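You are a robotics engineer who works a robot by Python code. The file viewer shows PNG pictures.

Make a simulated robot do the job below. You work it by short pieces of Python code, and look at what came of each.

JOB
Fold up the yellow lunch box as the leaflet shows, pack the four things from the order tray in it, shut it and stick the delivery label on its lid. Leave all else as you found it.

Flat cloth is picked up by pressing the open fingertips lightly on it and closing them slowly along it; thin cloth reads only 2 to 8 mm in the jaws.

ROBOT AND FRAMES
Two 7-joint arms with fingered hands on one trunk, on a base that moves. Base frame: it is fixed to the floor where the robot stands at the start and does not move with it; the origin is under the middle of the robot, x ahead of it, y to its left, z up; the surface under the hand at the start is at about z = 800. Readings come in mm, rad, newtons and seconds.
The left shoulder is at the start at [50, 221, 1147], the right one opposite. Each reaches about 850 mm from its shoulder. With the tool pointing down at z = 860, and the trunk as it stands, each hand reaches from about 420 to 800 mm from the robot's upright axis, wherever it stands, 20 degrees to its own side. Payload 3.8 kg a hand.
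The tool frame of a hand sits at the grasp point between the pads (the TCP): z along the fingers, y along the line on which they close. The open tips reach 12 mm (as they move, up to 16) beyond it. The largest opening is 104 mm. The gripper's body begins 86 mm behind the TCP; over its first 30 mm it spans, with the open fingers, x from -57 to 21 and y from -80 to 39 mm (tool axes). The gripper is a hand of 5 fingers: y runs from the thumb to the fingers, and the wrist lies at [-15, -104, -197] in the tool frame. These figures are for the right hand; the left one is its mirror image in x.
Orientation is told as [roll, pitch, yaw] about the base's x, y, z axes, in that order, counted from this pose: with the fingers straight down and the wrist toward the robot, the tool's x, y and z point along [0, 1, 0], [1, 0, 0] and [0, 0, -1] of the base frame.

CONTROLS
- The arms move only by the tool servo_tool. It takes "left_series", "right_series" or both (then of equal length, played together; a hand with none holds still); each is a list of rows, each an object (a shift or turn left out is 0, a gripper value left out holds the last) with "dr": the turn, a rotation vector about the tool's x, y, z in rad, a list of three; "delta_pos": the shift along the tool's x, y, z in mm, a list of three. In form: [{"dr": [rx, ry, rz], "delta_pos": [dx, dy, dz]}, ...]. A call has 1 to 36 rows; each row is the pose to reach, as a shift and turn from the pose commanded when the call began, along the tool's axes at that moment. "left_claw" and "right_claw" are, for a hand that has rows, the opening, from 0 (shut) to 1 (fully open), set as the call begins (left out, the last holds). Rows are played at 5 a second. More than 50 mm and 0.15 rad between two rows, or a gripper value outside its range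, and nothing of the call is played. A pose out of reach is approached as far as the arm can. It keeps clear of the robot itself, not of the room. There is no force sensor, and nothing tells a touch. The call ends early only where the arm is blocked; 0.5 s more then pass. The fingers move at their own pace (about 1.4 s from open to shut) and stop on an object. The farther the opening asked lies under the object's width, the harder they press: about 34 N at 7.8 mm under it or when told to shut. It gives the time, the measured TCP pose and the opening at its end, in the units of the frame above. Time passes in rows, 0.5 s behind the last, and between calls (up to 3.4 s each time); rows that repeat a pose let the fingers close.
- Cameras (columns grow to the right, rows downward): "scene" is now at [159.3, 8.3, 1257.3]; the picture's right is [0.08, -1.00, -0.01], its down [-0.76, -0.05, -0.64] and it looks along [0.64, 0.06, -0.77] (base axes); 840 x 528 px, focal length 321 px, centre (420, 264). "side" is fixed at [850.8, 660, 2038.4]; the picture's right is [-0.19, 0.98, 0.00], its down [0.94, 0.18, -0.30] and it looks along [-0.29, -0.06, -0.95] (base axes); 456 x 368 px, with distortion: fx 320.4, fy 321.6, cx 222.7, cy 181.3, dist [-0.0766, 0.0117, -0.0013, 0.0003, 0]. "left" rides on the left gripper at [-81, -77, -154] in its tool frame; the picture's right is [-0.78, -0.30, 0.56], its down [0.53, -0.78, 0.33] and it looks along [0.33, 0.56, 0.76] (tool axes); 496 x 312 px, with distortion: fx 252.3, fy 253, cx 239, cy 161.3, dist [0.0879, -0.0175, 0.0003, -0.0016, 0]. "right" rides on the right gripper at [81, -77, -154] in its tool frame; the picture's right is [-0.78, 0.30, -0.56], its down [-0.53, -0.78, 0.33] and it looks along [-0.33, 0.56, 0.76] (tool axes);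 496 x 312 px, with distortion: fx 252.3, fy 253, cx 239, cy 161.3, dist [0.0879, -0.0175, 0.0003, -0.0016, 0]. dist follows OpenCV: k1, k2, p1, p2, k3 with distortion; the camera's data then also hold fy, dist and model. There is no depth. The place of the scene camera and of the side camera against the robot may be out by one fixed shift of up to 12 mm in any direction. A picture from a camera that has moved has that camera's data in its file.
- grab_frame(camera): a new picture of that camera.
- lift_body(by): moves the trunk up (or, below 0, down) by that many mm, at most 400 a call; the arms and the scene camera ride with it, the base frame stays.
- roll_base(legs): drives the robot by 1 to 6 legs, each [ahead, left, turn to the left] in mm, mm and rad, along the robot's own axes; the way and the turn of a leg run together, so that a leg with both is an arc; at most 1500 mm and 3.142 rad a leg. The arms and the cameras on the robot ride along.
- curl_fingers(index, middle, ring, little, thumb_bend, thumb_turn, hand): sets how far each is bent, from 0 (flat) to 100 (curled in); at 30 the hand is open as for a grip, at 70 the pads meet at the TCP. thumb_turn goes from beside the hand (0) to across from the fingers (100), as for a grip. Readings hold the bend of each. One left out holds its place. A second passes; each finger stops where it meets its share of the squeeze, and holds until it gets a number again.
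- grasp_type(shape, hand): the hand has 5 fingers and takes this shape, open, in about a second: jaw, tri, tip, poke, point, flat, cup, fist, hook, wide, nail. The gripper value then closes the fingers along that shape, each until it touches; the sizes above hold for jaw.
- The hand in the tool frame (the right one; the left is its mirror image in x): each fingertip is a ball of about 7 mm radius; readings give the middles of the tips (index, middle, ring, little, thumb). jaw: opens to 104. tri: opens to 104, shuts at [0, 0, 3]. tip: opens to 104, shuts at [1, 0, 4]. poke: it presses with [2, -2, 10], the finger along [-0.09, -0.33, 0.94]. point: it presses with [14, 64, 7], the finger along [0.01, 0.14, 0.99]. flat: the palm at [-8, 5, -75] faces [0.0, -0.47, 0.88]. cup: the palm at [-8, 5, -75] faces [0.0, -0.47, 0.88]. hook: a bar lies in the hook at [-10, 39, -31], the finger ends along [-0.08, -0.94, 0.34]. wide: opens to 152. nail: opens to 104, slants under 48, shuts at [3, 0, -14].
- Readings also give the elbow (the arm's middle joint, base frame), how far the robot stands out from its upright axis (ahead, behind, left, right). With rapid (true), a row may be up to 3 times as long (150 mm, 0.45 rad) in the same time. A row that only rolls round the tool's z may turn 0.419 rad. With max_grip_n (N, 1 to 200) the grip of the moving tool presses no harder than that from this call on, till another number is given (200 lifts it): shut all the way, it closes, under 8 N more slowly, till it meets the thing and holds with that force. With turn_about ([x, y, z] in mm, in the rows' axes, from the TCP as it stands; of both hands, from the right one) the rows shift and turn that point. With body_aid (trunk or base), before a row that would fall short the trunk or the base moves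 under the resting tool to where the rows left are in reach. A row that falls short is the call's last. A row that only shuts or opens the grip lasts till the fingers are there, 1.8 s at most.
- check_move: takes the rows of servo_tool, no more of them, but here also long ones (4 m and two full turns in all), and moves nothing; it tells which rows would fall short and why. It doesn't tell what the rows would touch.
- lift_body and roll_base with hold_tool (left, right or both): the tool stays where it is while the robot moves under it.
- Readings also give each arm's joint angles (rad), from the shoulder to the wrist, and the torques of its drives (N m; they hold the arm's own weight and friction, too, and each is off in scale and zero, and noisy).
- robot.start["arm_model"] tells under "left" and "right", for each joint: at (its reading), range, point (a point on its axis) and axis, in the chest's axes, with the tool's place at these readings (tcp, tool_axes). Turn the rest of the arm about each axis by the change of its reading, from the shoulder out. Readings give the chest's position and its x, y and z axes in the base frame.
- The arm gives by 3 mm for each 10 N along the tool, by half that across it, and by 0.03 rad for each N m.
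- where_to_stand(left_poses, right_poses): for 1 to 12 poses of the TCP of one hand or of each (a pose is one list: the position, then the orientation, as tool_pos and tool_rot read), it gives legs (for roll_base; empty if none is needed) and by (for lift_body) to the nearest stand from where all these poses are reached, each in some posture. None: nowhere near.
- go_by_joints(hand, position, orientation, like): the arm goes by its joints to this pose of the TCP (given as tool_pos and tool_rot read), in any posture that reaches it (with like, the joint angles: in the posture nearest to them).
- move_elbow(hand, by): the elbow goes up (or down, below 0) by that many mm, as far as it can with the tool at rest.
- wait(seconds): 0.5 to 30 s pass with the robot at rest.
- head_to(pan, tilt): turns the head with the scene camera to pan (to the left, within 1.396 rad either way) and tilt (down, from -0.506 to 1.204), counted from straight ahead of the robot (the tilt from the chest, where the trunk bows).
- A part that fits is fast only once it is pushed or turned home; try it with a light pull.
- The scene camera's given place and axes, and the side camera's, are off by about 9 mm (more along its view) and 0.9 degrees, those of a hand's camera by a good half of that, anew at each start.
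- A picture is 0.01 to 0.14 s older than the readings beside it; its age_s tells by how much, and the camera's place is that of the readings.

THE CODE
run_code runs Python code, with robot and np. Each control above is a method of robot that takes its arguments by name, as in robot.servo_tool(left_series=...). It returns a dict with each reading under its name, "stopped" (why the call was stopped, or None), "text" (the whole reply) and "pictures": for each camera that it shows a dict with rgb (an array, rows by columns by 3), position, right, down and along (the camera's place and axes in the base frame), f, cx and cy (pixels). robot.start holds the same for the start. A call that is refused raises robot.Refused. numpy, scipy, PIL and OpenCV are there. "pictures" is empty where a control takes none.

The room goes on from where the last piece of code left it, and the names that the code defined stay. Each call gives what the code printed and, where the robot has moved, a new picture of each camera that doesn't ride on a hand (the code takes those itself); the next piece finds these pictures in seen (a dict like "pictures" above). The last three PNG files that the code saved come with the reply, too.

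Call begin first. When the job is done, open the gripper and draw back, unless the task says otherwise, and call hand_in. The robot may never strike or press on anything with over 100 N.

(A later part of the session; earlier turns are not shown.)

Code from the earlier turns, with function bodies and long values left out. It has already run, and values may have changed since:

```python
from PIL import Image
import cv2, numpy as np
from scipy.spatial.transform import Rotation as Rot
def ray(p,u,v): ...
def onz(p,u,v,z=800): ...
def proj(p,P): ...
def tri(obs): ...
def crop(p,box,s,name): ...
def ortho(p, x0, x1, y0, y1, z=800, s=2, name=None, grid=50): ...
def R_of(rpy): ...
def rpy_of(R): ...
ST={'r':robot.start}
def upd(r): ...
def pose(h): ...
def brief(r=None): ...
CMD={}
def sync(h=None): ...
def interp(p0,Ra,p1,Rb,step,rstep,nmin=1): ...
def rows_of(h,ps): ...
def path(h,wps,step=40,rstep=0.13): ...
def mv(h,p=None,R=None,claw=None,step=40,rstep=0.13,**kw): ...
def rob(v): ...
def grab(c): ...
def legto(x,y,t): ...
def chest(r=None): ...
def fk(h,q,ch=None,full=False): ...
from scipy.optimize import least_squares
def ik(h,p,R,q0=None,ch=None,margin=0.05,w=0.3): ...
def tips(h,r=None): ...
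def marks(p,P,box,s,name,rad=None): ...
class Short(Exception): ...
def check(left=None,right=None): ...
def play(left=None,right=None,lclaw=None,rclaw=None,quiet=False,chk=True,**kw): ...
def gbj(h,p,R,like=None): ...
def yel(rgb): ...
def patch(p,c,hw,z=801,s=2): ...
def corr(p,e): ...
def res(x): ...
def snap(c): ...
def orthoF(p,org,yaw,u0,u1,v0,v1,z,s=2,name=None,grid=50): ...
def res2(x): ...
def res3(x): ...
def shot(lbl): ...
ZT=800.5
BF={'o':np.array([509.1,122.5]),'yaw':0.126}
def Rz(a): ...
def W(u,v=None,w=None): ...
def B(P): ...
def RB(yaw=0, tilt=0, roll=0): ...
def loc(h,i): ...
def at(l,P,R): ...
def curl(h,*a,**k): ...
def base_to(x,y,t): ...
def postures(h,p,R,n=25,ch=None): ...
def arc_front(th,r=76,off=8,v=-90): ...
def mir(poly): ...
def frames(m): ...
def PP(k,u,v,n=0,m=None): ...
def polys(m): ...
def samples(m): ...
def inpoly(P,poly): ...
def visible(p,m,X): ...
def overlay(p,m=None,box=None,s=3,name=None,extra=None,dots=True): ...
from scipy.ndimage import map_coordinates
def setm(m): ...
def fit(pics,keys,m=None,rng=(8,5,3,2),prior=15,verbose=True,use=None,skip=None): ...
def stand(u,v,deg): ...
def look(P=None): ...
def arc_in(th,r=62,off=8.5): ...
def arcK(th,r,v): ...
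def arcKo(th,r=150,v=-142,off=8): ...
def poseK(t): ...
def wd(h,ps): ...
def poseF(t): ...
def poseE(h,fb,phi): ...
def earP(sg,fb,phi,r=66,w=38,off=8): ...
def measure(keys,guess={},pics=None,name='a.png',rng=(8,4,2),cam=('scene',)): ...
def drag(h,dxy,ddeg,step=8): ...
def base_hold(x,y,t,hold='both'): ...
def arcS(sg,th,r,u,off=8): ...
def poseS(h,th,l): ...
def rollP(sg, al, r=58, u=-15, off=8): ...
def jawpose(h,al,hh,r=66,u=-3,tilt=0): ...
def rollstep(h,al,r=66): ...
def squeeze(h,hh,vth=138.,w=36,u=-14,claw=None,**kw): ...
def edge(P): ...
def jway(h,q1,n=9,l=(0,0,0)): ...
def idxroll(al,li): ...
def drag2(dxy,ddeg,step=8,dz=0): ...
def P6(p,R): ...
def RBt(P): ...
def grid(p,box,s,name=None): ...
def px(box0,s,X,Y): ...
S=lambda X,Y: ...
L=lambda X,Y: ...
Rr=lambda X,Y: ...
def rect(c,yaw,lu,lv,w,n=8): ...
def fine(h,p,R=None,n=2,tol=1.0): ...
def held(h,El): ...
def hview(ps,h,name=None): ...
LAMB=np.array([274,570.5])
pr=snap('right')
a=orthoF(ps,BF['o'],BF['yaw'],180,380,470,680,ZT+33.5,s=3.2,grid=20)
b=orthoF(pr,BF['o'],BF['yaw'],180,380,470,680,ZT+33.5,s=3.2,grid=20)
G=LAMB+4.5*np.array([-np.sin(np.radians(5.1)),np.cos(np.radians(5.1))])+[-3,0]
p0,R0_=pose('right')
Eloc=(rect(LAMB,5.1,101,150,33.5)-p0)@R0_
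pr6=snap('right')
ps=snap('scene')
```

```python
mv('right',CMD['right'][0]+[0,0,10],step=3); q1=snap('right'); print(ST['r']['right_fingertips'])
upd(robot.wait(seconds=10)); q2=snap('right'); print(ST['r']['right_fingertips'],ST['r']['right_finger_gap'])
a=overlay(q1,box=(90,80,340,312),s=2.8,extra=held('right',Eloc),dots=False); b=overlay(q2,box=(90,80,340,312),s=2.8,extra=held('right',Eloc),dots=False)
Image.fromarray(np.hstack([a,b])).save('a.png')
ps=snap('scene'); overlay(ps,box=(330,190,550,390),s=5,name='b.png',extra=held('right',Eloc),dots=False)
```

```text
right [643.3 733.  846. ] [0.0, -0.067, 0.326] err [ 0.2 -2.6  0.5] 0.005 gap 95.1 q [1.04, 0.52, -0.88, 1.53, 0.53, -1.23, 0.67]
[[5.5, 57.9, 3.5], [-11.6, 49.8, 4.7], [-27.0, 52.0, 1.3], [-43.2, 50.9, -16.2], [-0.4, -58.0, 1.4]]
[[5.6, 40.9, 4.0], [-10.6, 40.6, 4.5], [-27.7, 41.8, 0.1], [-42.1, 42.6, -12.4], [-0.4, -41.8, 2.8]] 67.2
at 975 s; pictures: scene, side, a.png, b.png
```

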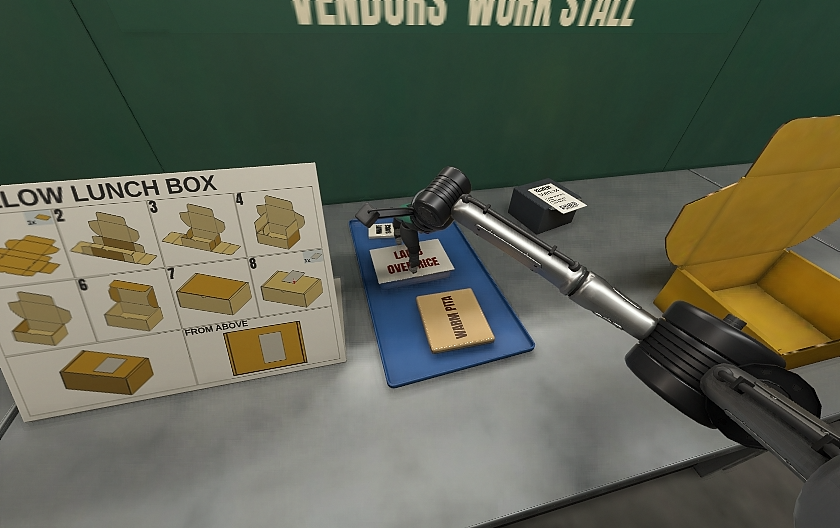

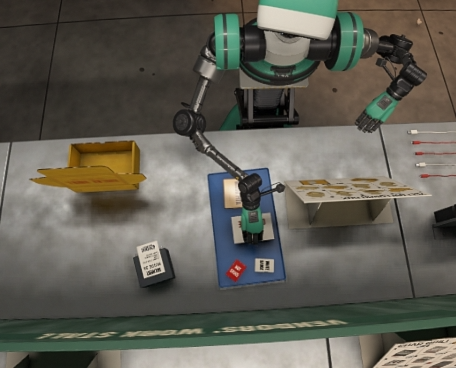

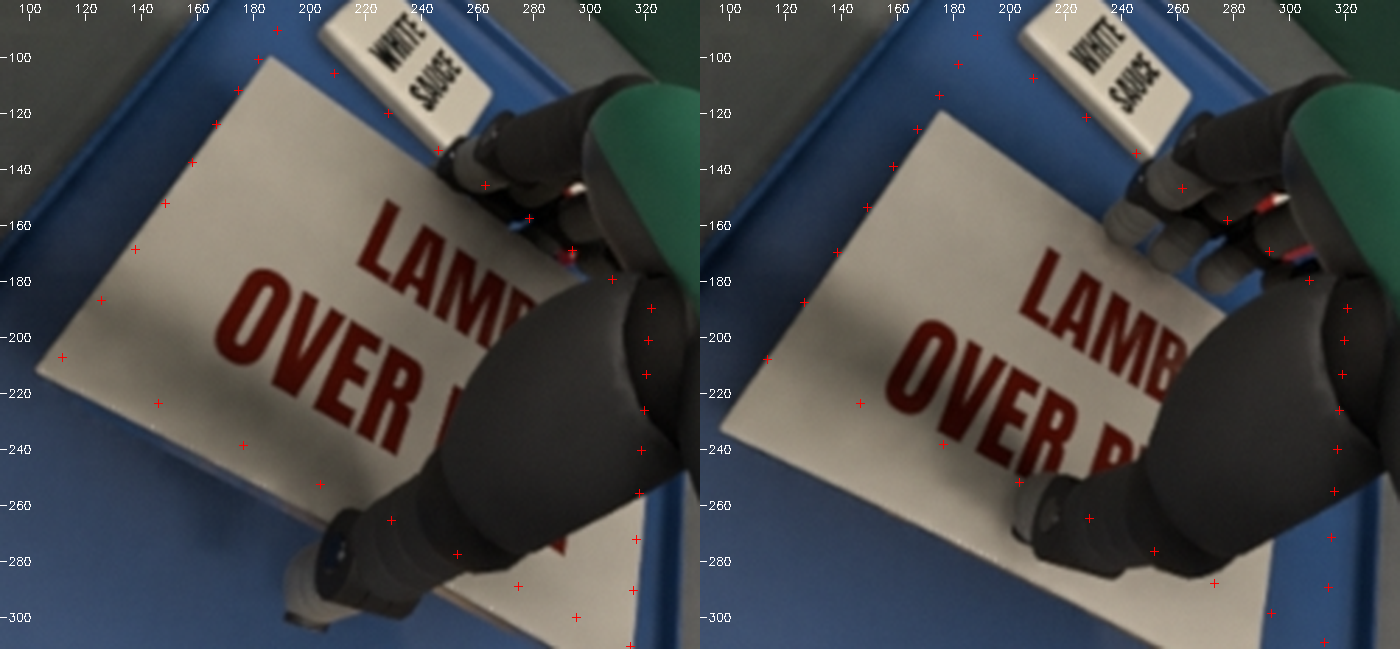

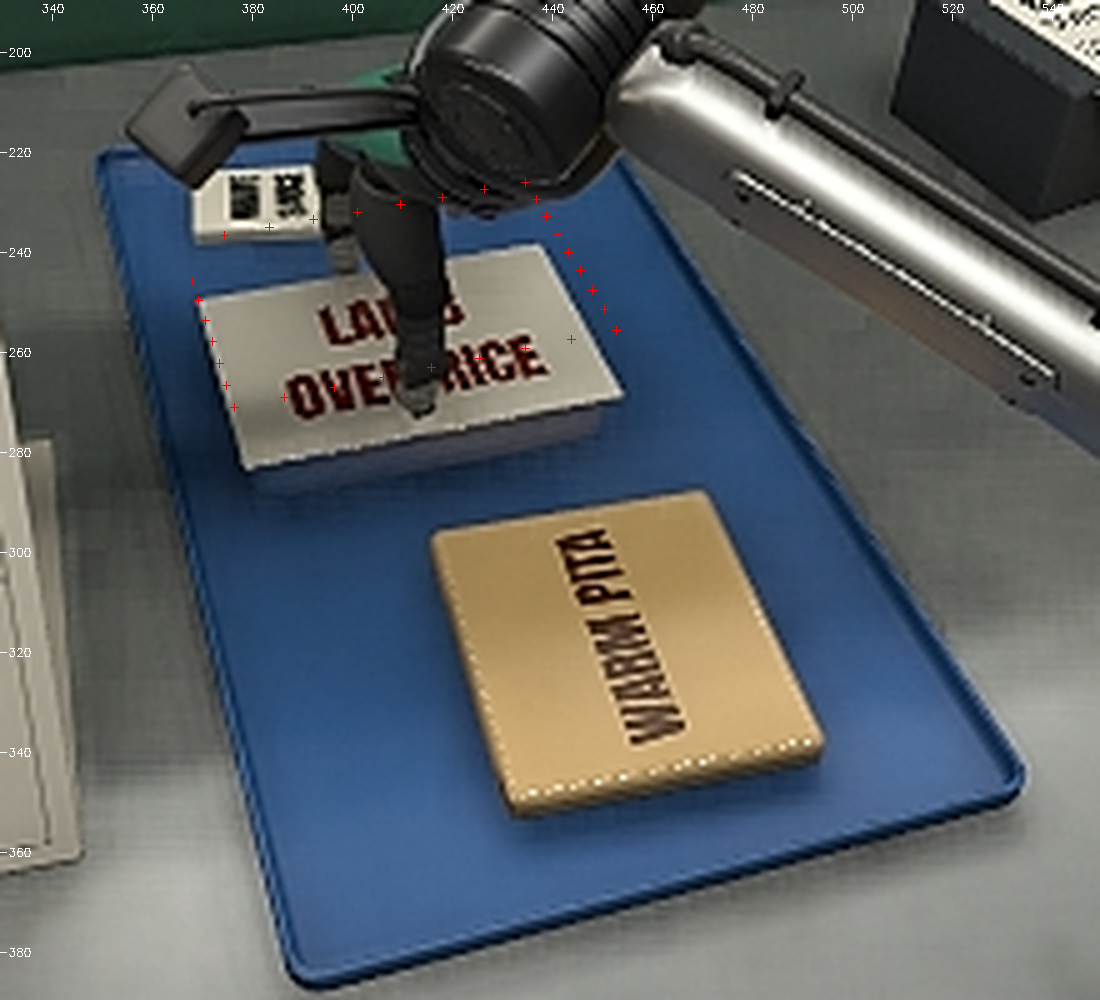

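```python
def rectfit(pics,x0,lu,lv,free=(0,1,5),rng=(10,5,3,2),chan=None,n=16):
    # x: u,v,w, roll(about u), pitch(about v), yaw  in the box frame, deg
    x=np.array(x0,float); L=[];N=[]
    for t in np.linspace(-0.9,0.9,n):
        L+=[(lu/2,t*lv/2,0),(-lu/2,t*lv/2,0),(t*lu/2,lv/2,0),(t*lu/2,-lv/2,0)]; N+=[(1,0,0),(-1,0,0),(0,1,0),(0,-1,0)]
    L=np.array(L);N=np.array(N,float); Tn=np.c_[-N[:,1],N[:,0],N[:,2]]
    def pts(x,L): return np.r_[BF['o'],ZT]+(x[:3]+L@Rot.from_euler('xyz',x[3:],degrees=True).as_matrix().T)@Rz(BF['yaw']).T
    free=list(free); xs=x.copy()
    for Rg in rng:
        data=[]
        for p in pics:
            G=cv2.GaussianBlur((p['rgb'][...,0].astype(np.float32) if chan is None else chan(p['rgb'].astype(np.float32))),(0,0),0.6)
            uv=proj(p,pts(x,L)); t=proj(p,pts(x,L+Tn))-uv; t/=np.linalg.norm(t,axis=1)[:,None]; nn=np.c_[-t[:,1],t[:,0]]
            nn*=np.sign(((proj(p,pts(x,L+N))-uv)*nn).sum(1))[:,None]
            ss=np.arange(-Rg-1.5,Rg+1.51,0.25); C=uv[:,None]+nn[:,None]*ss[None,:,None]
            Y=map_coordinates(G,[C[...,1],C[...,0]],order=1,mode='nearest'); g=Y[:,:-12]-Y[:,12:]; sc=ss[6:-6]
            g2=(Y[:,3:-9]-Y[:,9:-3]); j=(g2*np.exp(-0.5*(sc/(1.5*Rg))**2)).argmax(1); gm=g[np.arange(len(j)),j]; H,Wd=G.shape
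            ok=(gm>25)&(uv[:,0]>2)&(uv[:,1]>2)&(uv[:,0]<Wd-3)&(uv[:,1]<H-3)&(np.abs(sc[j])<Rg)
            data.append((p,np.where(ok)[0],(uv+nn*sc[j][:,None])[ok],nn[ok]))
        def f(y):
            x[free]=y; X=pts(x,L)
            return np.concatenate([((proj(p,X[i])-q)*nn).sum(1) for p,i,q,nn in data if len(i)]+[(y-xs[free])/20])
        s_=least_squares(f,x[free],loss='cauchy',f_scale=max(0.5,Rg/4)); x[free]=s_.x
    return x,pts(x,L),float(np.median(np.abs(s_.fun)))
mv('right',CMD['right'][0]+[0,0,12],step=6,claw=0.78)
pr=snap('right'); ps=snap('scene')
xl,X,e=rectfit([pr,ps],[266,570,33.5,0,0,3],101,150,free=range(6)); print(xl,e)
overlay(pr,box=(0,0,496,312),s=2.8,name='a.png',extra=X,dots=False); overlay(ps,box=(330,190,550,390),s=5,name='b.png',extra=X,dots=False)
print(ST['r']['right_joint torques'])
```

```text
right [642.2 734.6 858.2] [0.0, -0.067, 0.329] err [-0.9 -1.   0.7] 0.003 gap 125.2 q [1.06, 0.51, -0.87, 1.54, 0.54, -1.25, 0.66]
[264.2 568.8  34.4  -0.4   0.2   3.2] 0.17963198139725323
[15.3, 0.45, 6.23, 4.37, -0.28, 0.61, 0.05]
at 977 s; pictures: scene, side, a.png, b.png
```

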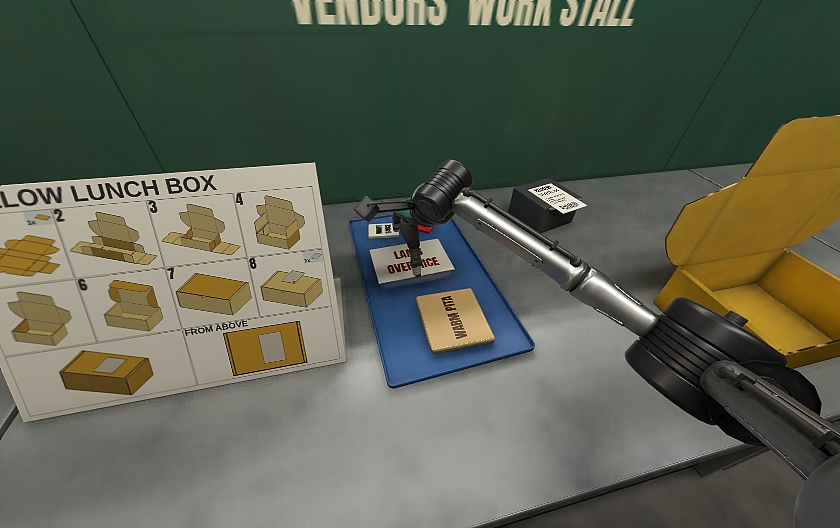

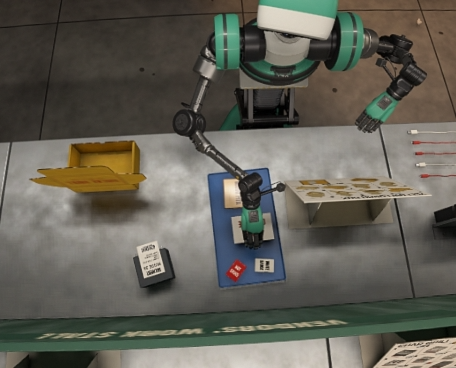

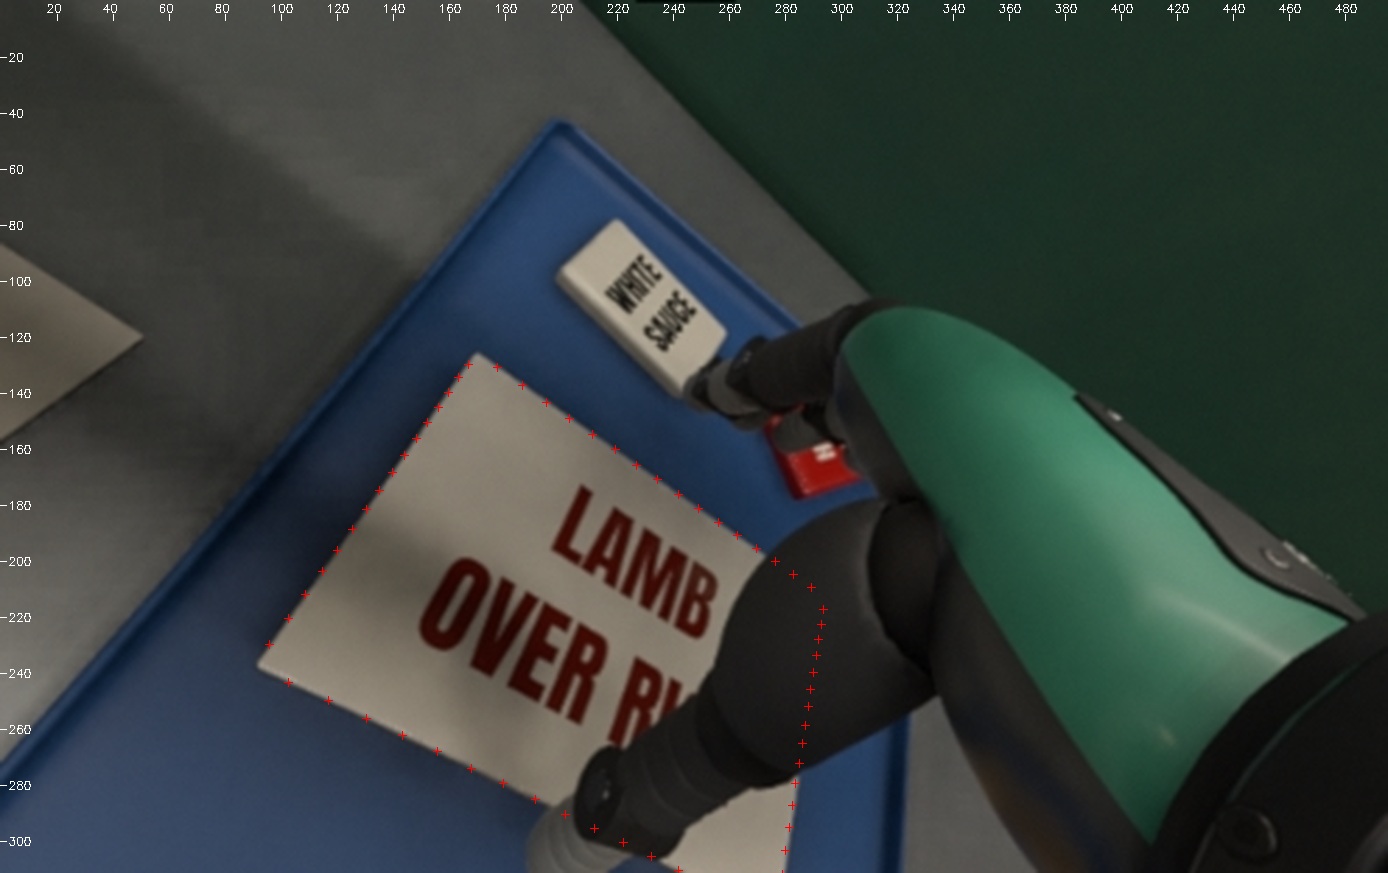

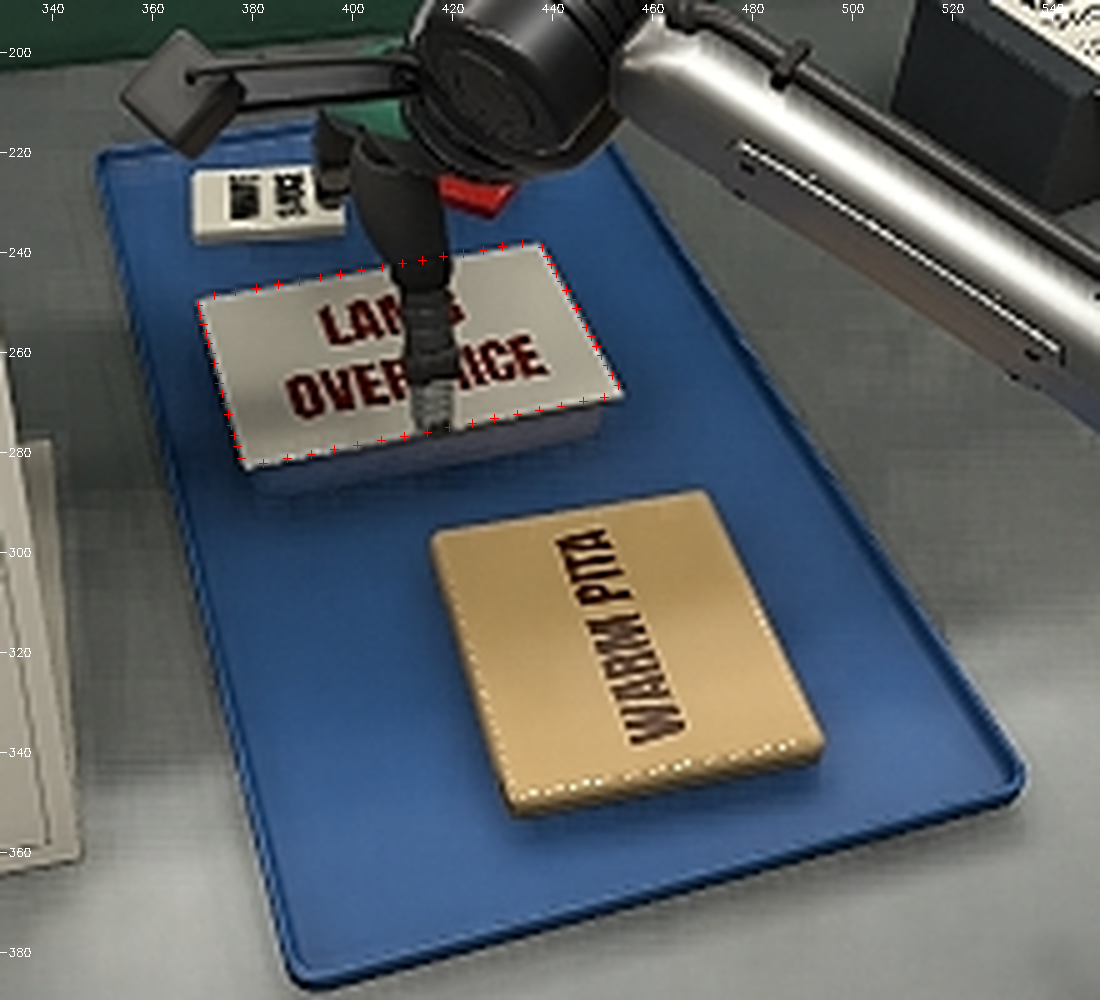

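```python
def tub(x0,free=range(6)):
    P=[snap('right'),snap('scene')]; x,X,e=rectfit(P,x0,101,150,free=free,rng=(8,4,2)); return x,P,X
def tubgrip(x,tilt,w,du=0,dv=4.5,roll=0,claw=0.78):
    a=np.radians(x[5]); G=x[:2]+dv*np.array([-np.sin(a),np.cos(a)])+du*np.array([np.cos(a),np.sin(a)])
    R=RB(x[5],tilt,roll)
    play(right=[CMD['right']]*3,rclaw=claw,quiet=True)
    mv('right',W(*G,max(B(CMD['right'][0])[2],w)),R,step=6,quiet=True); mv('right',W(*G,w),R,step=5,quiet=True); fine('right',W(*G,w)); print(B(tips('right')))
def rep(tag=''):
    global xl,PT,XT
    xl,PT,XT=tub(xl); r=ST['r']; print(tag,'t',r['t'],'tub',xl,'tcp w',B(pose('right')[0])[2].round(1),'y',[f[1] for f in r['right_fingertips']],'gap',r['right_finger_gap'],r['right_joint torques'][0],r['right_joint torques'][3],r['right_joint torques'][5])
tubgrip(xl,7,21,du=-3); rep('open')
play(right=[CMD['right']]*14,rclaw=0.3,max_grip_n=8,quiet=True); rep('closed')
for i in range(3):
    mv('right',CMD['right'][0]+[0,0,5],step=2.5,quiet=True); rep('up')
for i in range(6):
    upd(robot.wait(seconds=2)); rep('wait')
overlay(PT[0],box=(0,0,496,312),s=2.8,name='a.png',extra=XT,dots=False); overlay(PT[1],box=(330,190,550,390),s=5,name='b.png',extra=XT,dots=False)
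```

```text
fine [-0.6 -0.1 -0.4]
[[325.3 582.2  29.1]
 [326.5 566.6  28. ]
 [328.6 548.4  31.2]
 [323.1 533.7  52. ]
 [193.2 570.1  15.2]]
open t 982.0 tub [263.1 567.2  35.1   0.1   0.6   3.2] tcp w 20.6 y [65.9, 66.1, 67.5, 63.8, -67.4] gap 119.1 14.15 4.64 0.6
closed t 985.6 tub [260.4 567.3  35.1  -0.3   0.2   2.4] tcp w 21.0 y [59.8, 53.7, 56.4, 51.1, -57.4] gap 95.7 14.08 4.13 0.43
up t 986.5 tub [259.2 568.7  36.4  -0.   -0.9   2.4] tcp w 24.8 y [59.1, 53.7, 56.4, 51.1, -57.5] gap 95.6 16.21 5.22 0.91
up t 987.2 tub [261.1 567.6  39.4  -2.8  -2.2   2.7] tcp w 30.4 y [57.8, 52.4, 54.4, 49.3, -57.1] gap 94.5 16.54 5.39 0.81
up t 988.1 tub [259.  566.2  45.4  -5.7  -0.4   2.9] tcp w 36.8 y [57.5, 52.4, 54.4, 49.3, -57.1] gap 94.8 16.71 4.92 0.78
wait t 990.1 tub [259.8 567.8  41.7  -0.2  -7.8   1.8] tcp w 37.2 y [58.3, 52.4, 54.8, 49.3, -56.6] gap 97.5 15.31 4.82 0.67
wait t 992.1 tub [259.9 567.8  41.6  -0.4  -8.    1.8] tcp w 37.4 y [58.3, 52.4, 54.8, 49.3, -56.8] gap 96.3 15.43 4.48 0.61
wait t 994.1 tub [259.7 567.7  41.6  -0.3  -7.8   1.8] tcp w 37.4 y [58.3, 52.4, 54.8, 49.3, -58.0] gap 96.0 15.2 4.56 0.53
wait t 996.1 tub [259.2 567.4  41.4  -0.2  -7.6   2.2] tcp w 37.2 y [57.3, 52.4, 54.5, 49.3, -58.1] gap 97.2 15.14 4.65 0.68
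wait t 998.1 tub [259.3 567.3  41.3  -0.3  -7.5   2.2] tcp w 37.1 y [57.3, 52.4, 54.0, 49.3, -58.0] gap 95.2 15.72 4.87 0.72
wait t 1000.1 tub [259.3 567.3  41.3  -0.3  -7.6   2.2] tcp w 37.1 y [57.3, 52.4, 54.0, 49.3, -58.0] gap 95.2 15.78 4.96 0.73
at 1000 s; pictures: scene, side, a.png, b.png
```

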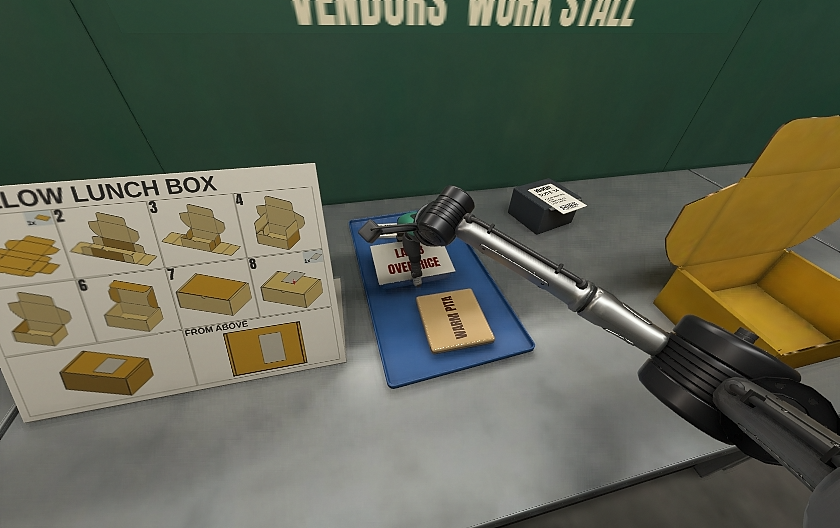

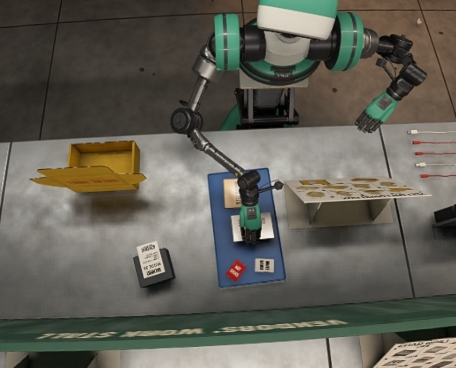

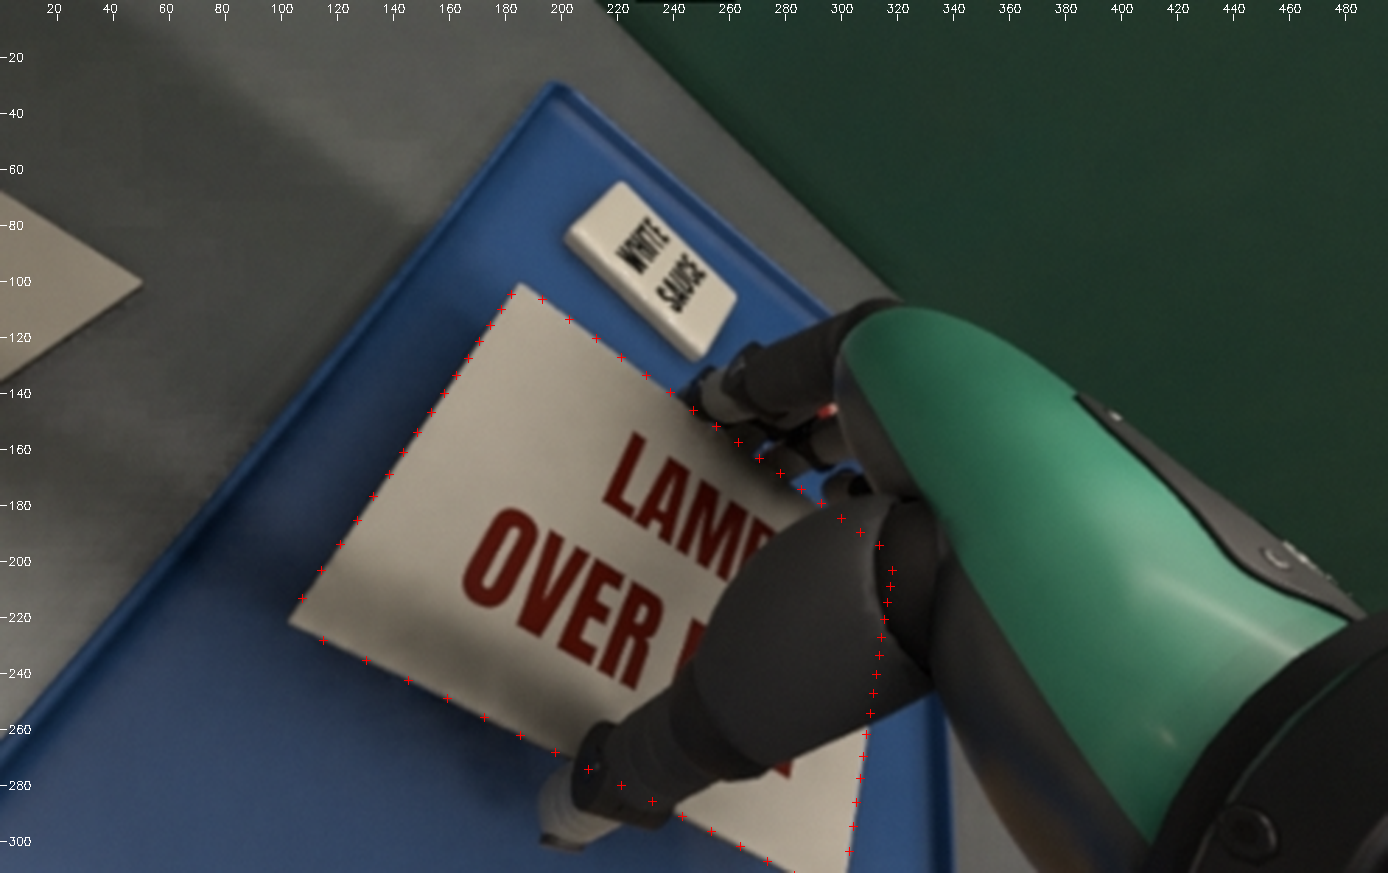

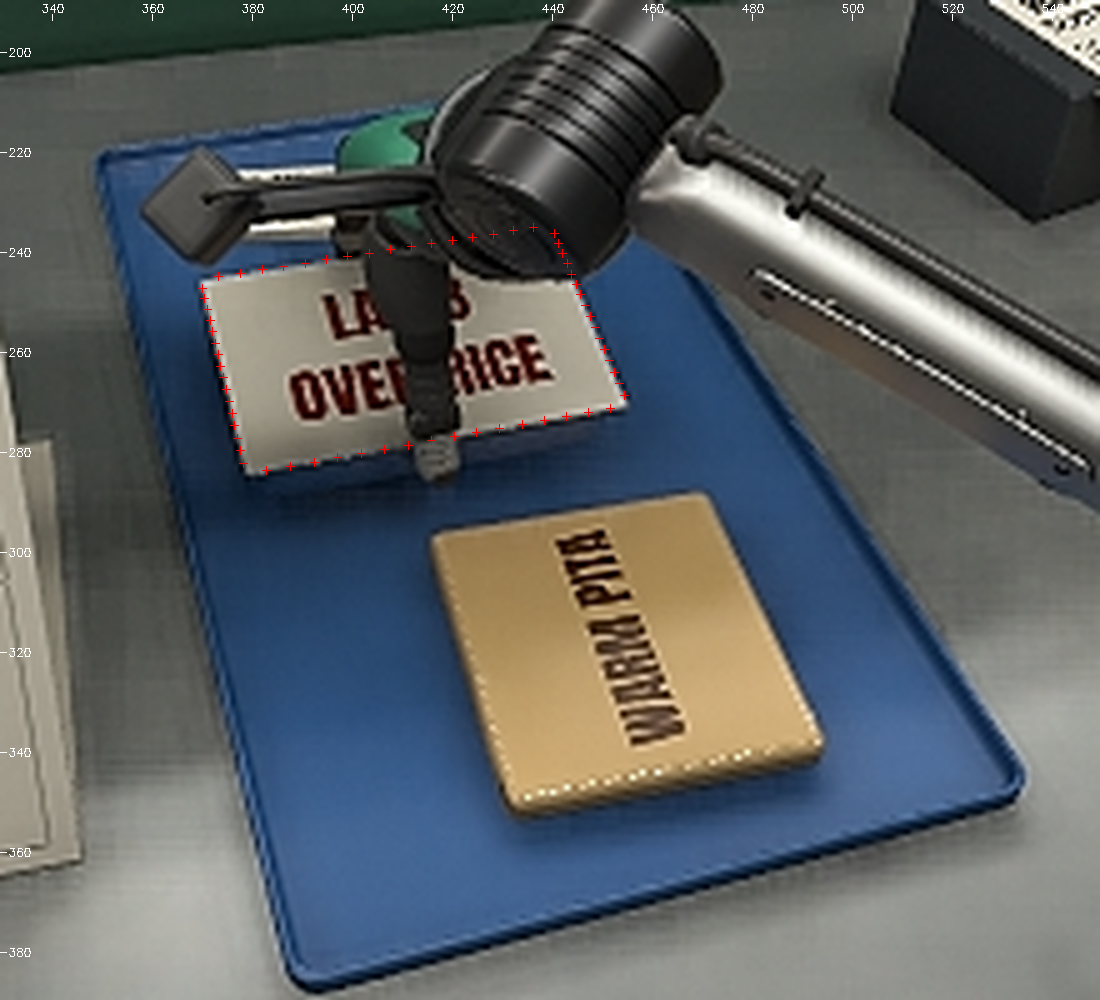

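```python
mv('right',CMD['right'][0]-[0,0,13],step=2.5,quiet=True); rep('down')
play(right=[CMD['right']]*8,rclaw=0.78,quiet=True); rep('open')
tubgrip(xl,5,20,du=-1); rep('open')
ims=[]
def th(tag): 
    im=overlay(PT[0],box=(170,225,280,312),s=4.2,extra=np.vstack([XT,tips('right')[4:]]),dots=False); cv2.putText(im,tag,(20,50),0,0.8,(255,255,0),2); ims.append(im)
th('open')
for c in (0.69,0.66,0.635,0.61,0.585):
    play(right=[CMD['right']]*10,rclaw=c,max_grip_n=12,quiet=True); rep(str(c)); th(str(c)); print(ST['r']['right_bend'])
Image.fromarray(np.vstack([np.hstack(ims[:3]),np.hstack(ims[3:6])])).save('a.png')
```

```text
down t 1001.7 tub [259.4 569.   37.9   0.1  -1.7   2.2] tcp w 27.7 y [59.3, 52.6, 55.0, 49.3, -58.0] gap 95.5 11.46 3.66 0.14
open t 1004.6 tub [261.1 568.2  35.4  -0.3   0.4   2.3] tcp w 24.3 y [65.7, 66.3, 66.3, 63.7, -67.4] gap 119.5 14.52 4.38 0.5
fine [-1.6 -1.2 -2.2]
[[323.  580.8  25.5]
 [324.4 562.8  24.9]
 [324.8 547.8  28. ]
 [321.1 531.1  47.4]
 [190.9 568.7  13.4]]
open t 1007.5 tub [259.4 568.4  35.8   0.4   0.8   2.5] tcp w 17.8 y [65.7, 66.3, 66.3, 63.7, -67.4] gap 119.5 14.27 4.28 0.57
0.69 t 1010.6 tub [258.7 568.5  36.    0.1   0.7   2.4] tcp w 21.3 y [61.6, 55.8, 59.0, 52.2, -61.0] gap 102.8 11.89 3.59 -0.08
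[27.0, 32.0, 31.0, 36.0, 26.0, 97.0]
0.66 t 1013.1 tub [260.3 567.4  36.   -0.4   0.2   2.1] tcp w 22.3 y [61.9, 54.8, 58.0, 50.6, -57.9] gap 102.7 12.34 3.39 0.04
[27.0, 33.0, 31.0, 36.0, 31.0, 97.0]
0.635 t 1015.3 tub [259.9 567.6  36.   -0.2   0.4   2. ] tcp w 22.5 y [61.3, 54.8, 58.0, 50.6, -57.9] gap 100.0 12.34 3.02 0.27
[29.0, 33.0, 31.0, 36.0, 33.0, 97.0]
0.61 t 1017.5 tub [259.9 567.6  35.9  -0.2   0.4   2. ] tcp w 22.5 y [61.3, 54.8, 58.0, 50.6, -57.9] gap 100.0 12.24 3.08 0.28
[29.0, 33.0, 31.0, 36.0, 33.0, 97.0]
0.585 t 1019.7 tub [260.1 569.5  35.8  -0.1   0.4   2.1] tcp w 21.5 y [61.6, 54.8, 58.4, 50.6, -57.9] gap 99.4 11.85 2.93 0.14
[28.0, 33.0, 31.0, 36.0, 32.0, 97.0]
at 1020 s; pictures: scene, side, a.png
```

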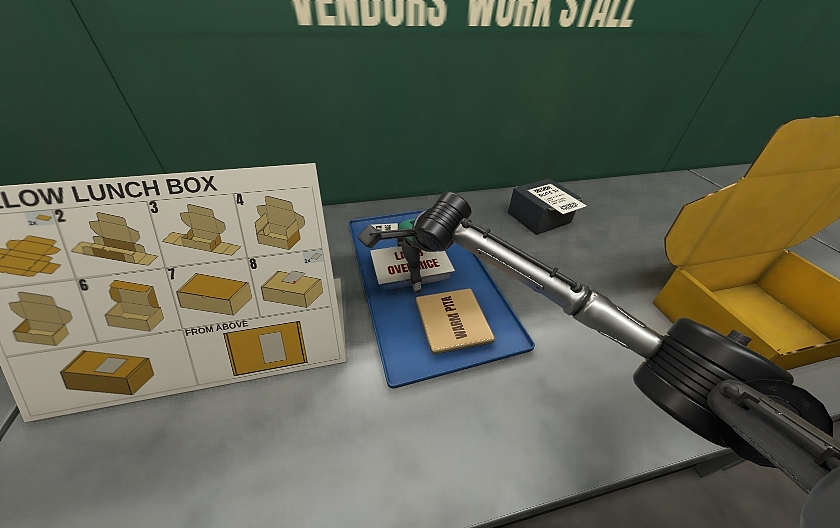

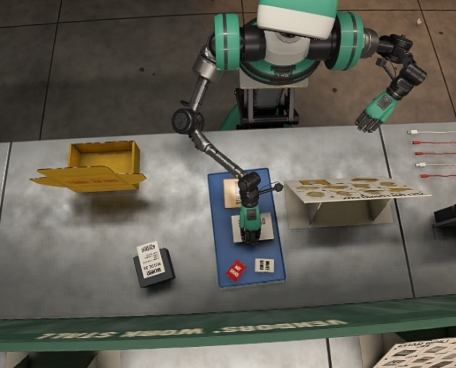

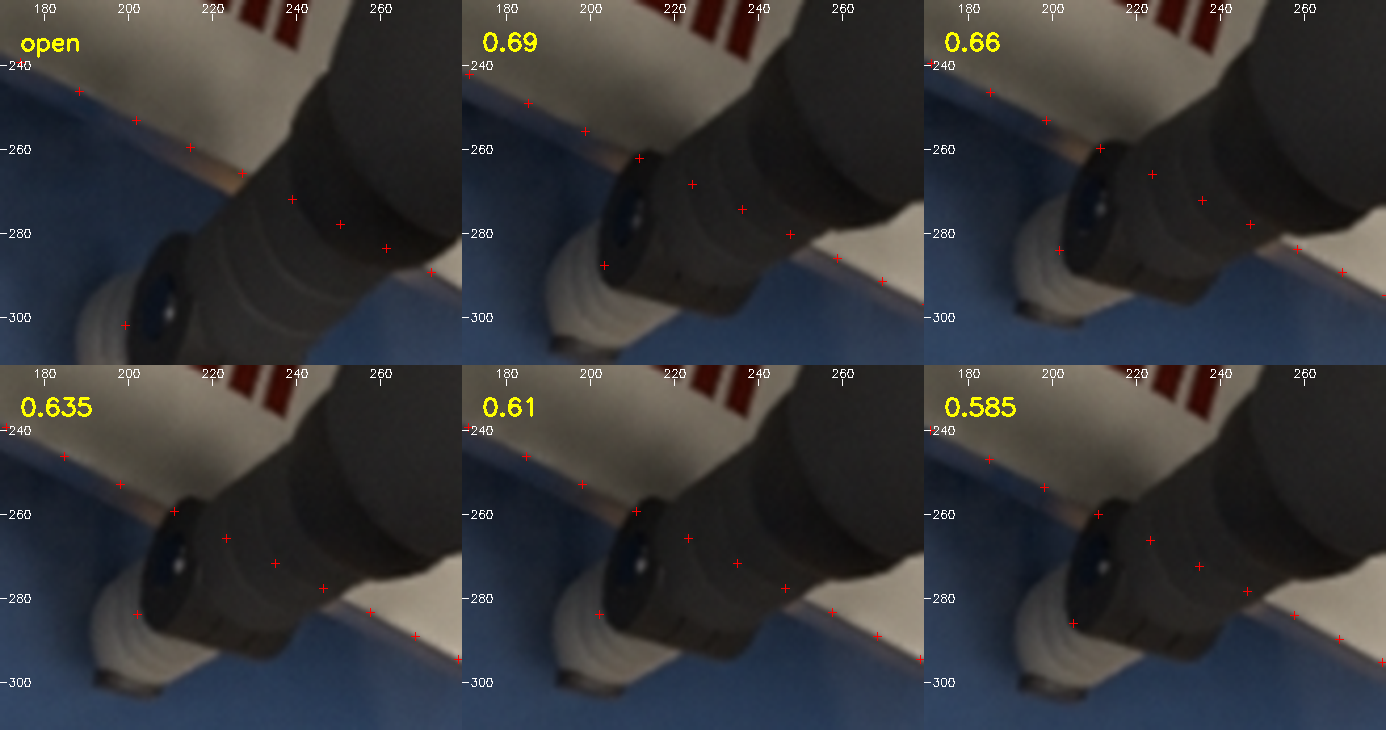

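```python
play(right=[CMD['right']]*8,rclaw=0.76,quiet=True); rep('open')
tubgrip(xl,2,29.5,du=-1,claw=0.76); rep('open')
play(right=[CMD['right']]*14,rclaw=0.5,max_grip_n=15,quiet=True); rep('closed'); print(B(tips('right'))[:,2]); ims=[]; th('closed')
for i in range(3):
    mv('right',CMD['right'][0]+[0,0,5],step=2.5,quiet=True); rep('up')
th('up')
for i in range(6):
    upd(robot.wait(seconds=2)); rep('wait')
th('wait'); Image.fromarray(np.hstack(ims)).save('c.png')
overlay(PT[0],box=(0,0,496,312),s=2.8,name='a.png',extra=XT,dots=False); overlay(PT[1],box=(330,190,550,390),s=5,name='b.png',extra=XT,dots=False)
```

```text
open t 1022.5 tub [260.2 568.3  35.8  -0.3   0.3   2. ] tcp w 19.7 y [64.1, 65.8, 66.2, 56.6, -64.9] gap 115.6 14.55 4.37 0.51
fine [0.1 0.  0.6]
[[323.  580.5  33.1]
 [325.3 563.7  31. ]
 [326.1 547.6  35.3]
 [316.5 533.9  51.1]
 [194.3 570.2  29.7]]
open t 1025.4 tub [259.  569.   35.3   0.3   0.9   2.2] tcp w 30.1 y [64.1, 65.8, 66.2, 56.6, -64.9] gap 115.6 14.67 4.23 0.48
closed t 1029.0 tub [257.  567.9  34.8  -0.3   0.4   1.4] tcp w 31.5 y [56.6, 53.4, 54.8, 48.4, -56.8] gap 96.8 13.85 3.79 0.33
[29.7 28.6 33.1 47.3 27.2]
up t 1029.7 tub [255.2 569.6  36.    0.1   0.    1.4] tcp w 31.8 y [56.6, 53.4, 54.8, 48.4, -56.8] gap 96.2 16.01 5.12 0.82
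up t 1030.4 tub [256.3 568.5  38.3  -0.2  -4.6   1.5] tcp w 38.2 y [54.7, 53.4, 54.0, 48.4, -55.9] gap 96.2 16.27 4.56 0.6
up t 1031.3 tub [251.8 568.5  42.6  -0.9  -9.3   1.4] tcp w 46.9 y [49.0, 49.1, 49.6, 48.4, -42.7] gap 92.4 12.27 3.77 -0.01
wait t 1033.3 tub [248.5 568.4  44.7  -0.5 -13.1   1.5] tcp w 49.7 y [43.0, 41.5, 43.6, 41.2, -34.5] gap 73.0 9.95 2.47 -0.53
wait t 1035.3 tub [246.3 568.2  43.8  -0.8 -11.6   1.2] tcp w 46.4 y [43.9, 42.2, 43.1, 40.1, -43.6] gap 75.0 12.38 3.61 -0.04
wait t 1037.3 tub [246.3 568.3  43.8  -0.7 -11.5   1.2] tcp w 46.4 y [43.9, 42.2, 43.1, 40.1, -43.6] gap 75.0 12.34 3.57 -0.05
wait t 1039.3 tub [246.3 568.3  43.8  -0.7 -11.6   1.2] tcp w 46.4 y [43.9, 42.2, 43.1, 40.1, -43.6] gap 75.0 12.27 3.55 -0.02
wait t 1041.3 tub [246.3 568.3  43.7  -0.8 -11.6   1.2] tcp w 46.4 y [43.9, 42.2, 43.1, 40.1, -43.6] gap 75.0 12.31 3.51 -0.02
wait t 1043.3 tub [246.3 568.2  43.7  -0.8 -11.5   1.2] tcp w 46.4 y [43.9, 42.2, 43.1, 40.1, -43.6] gap 75.0 12.31 3.58 -0.03
at 1043 s; pictures: scene, side, c.png, a.png, b.png
```

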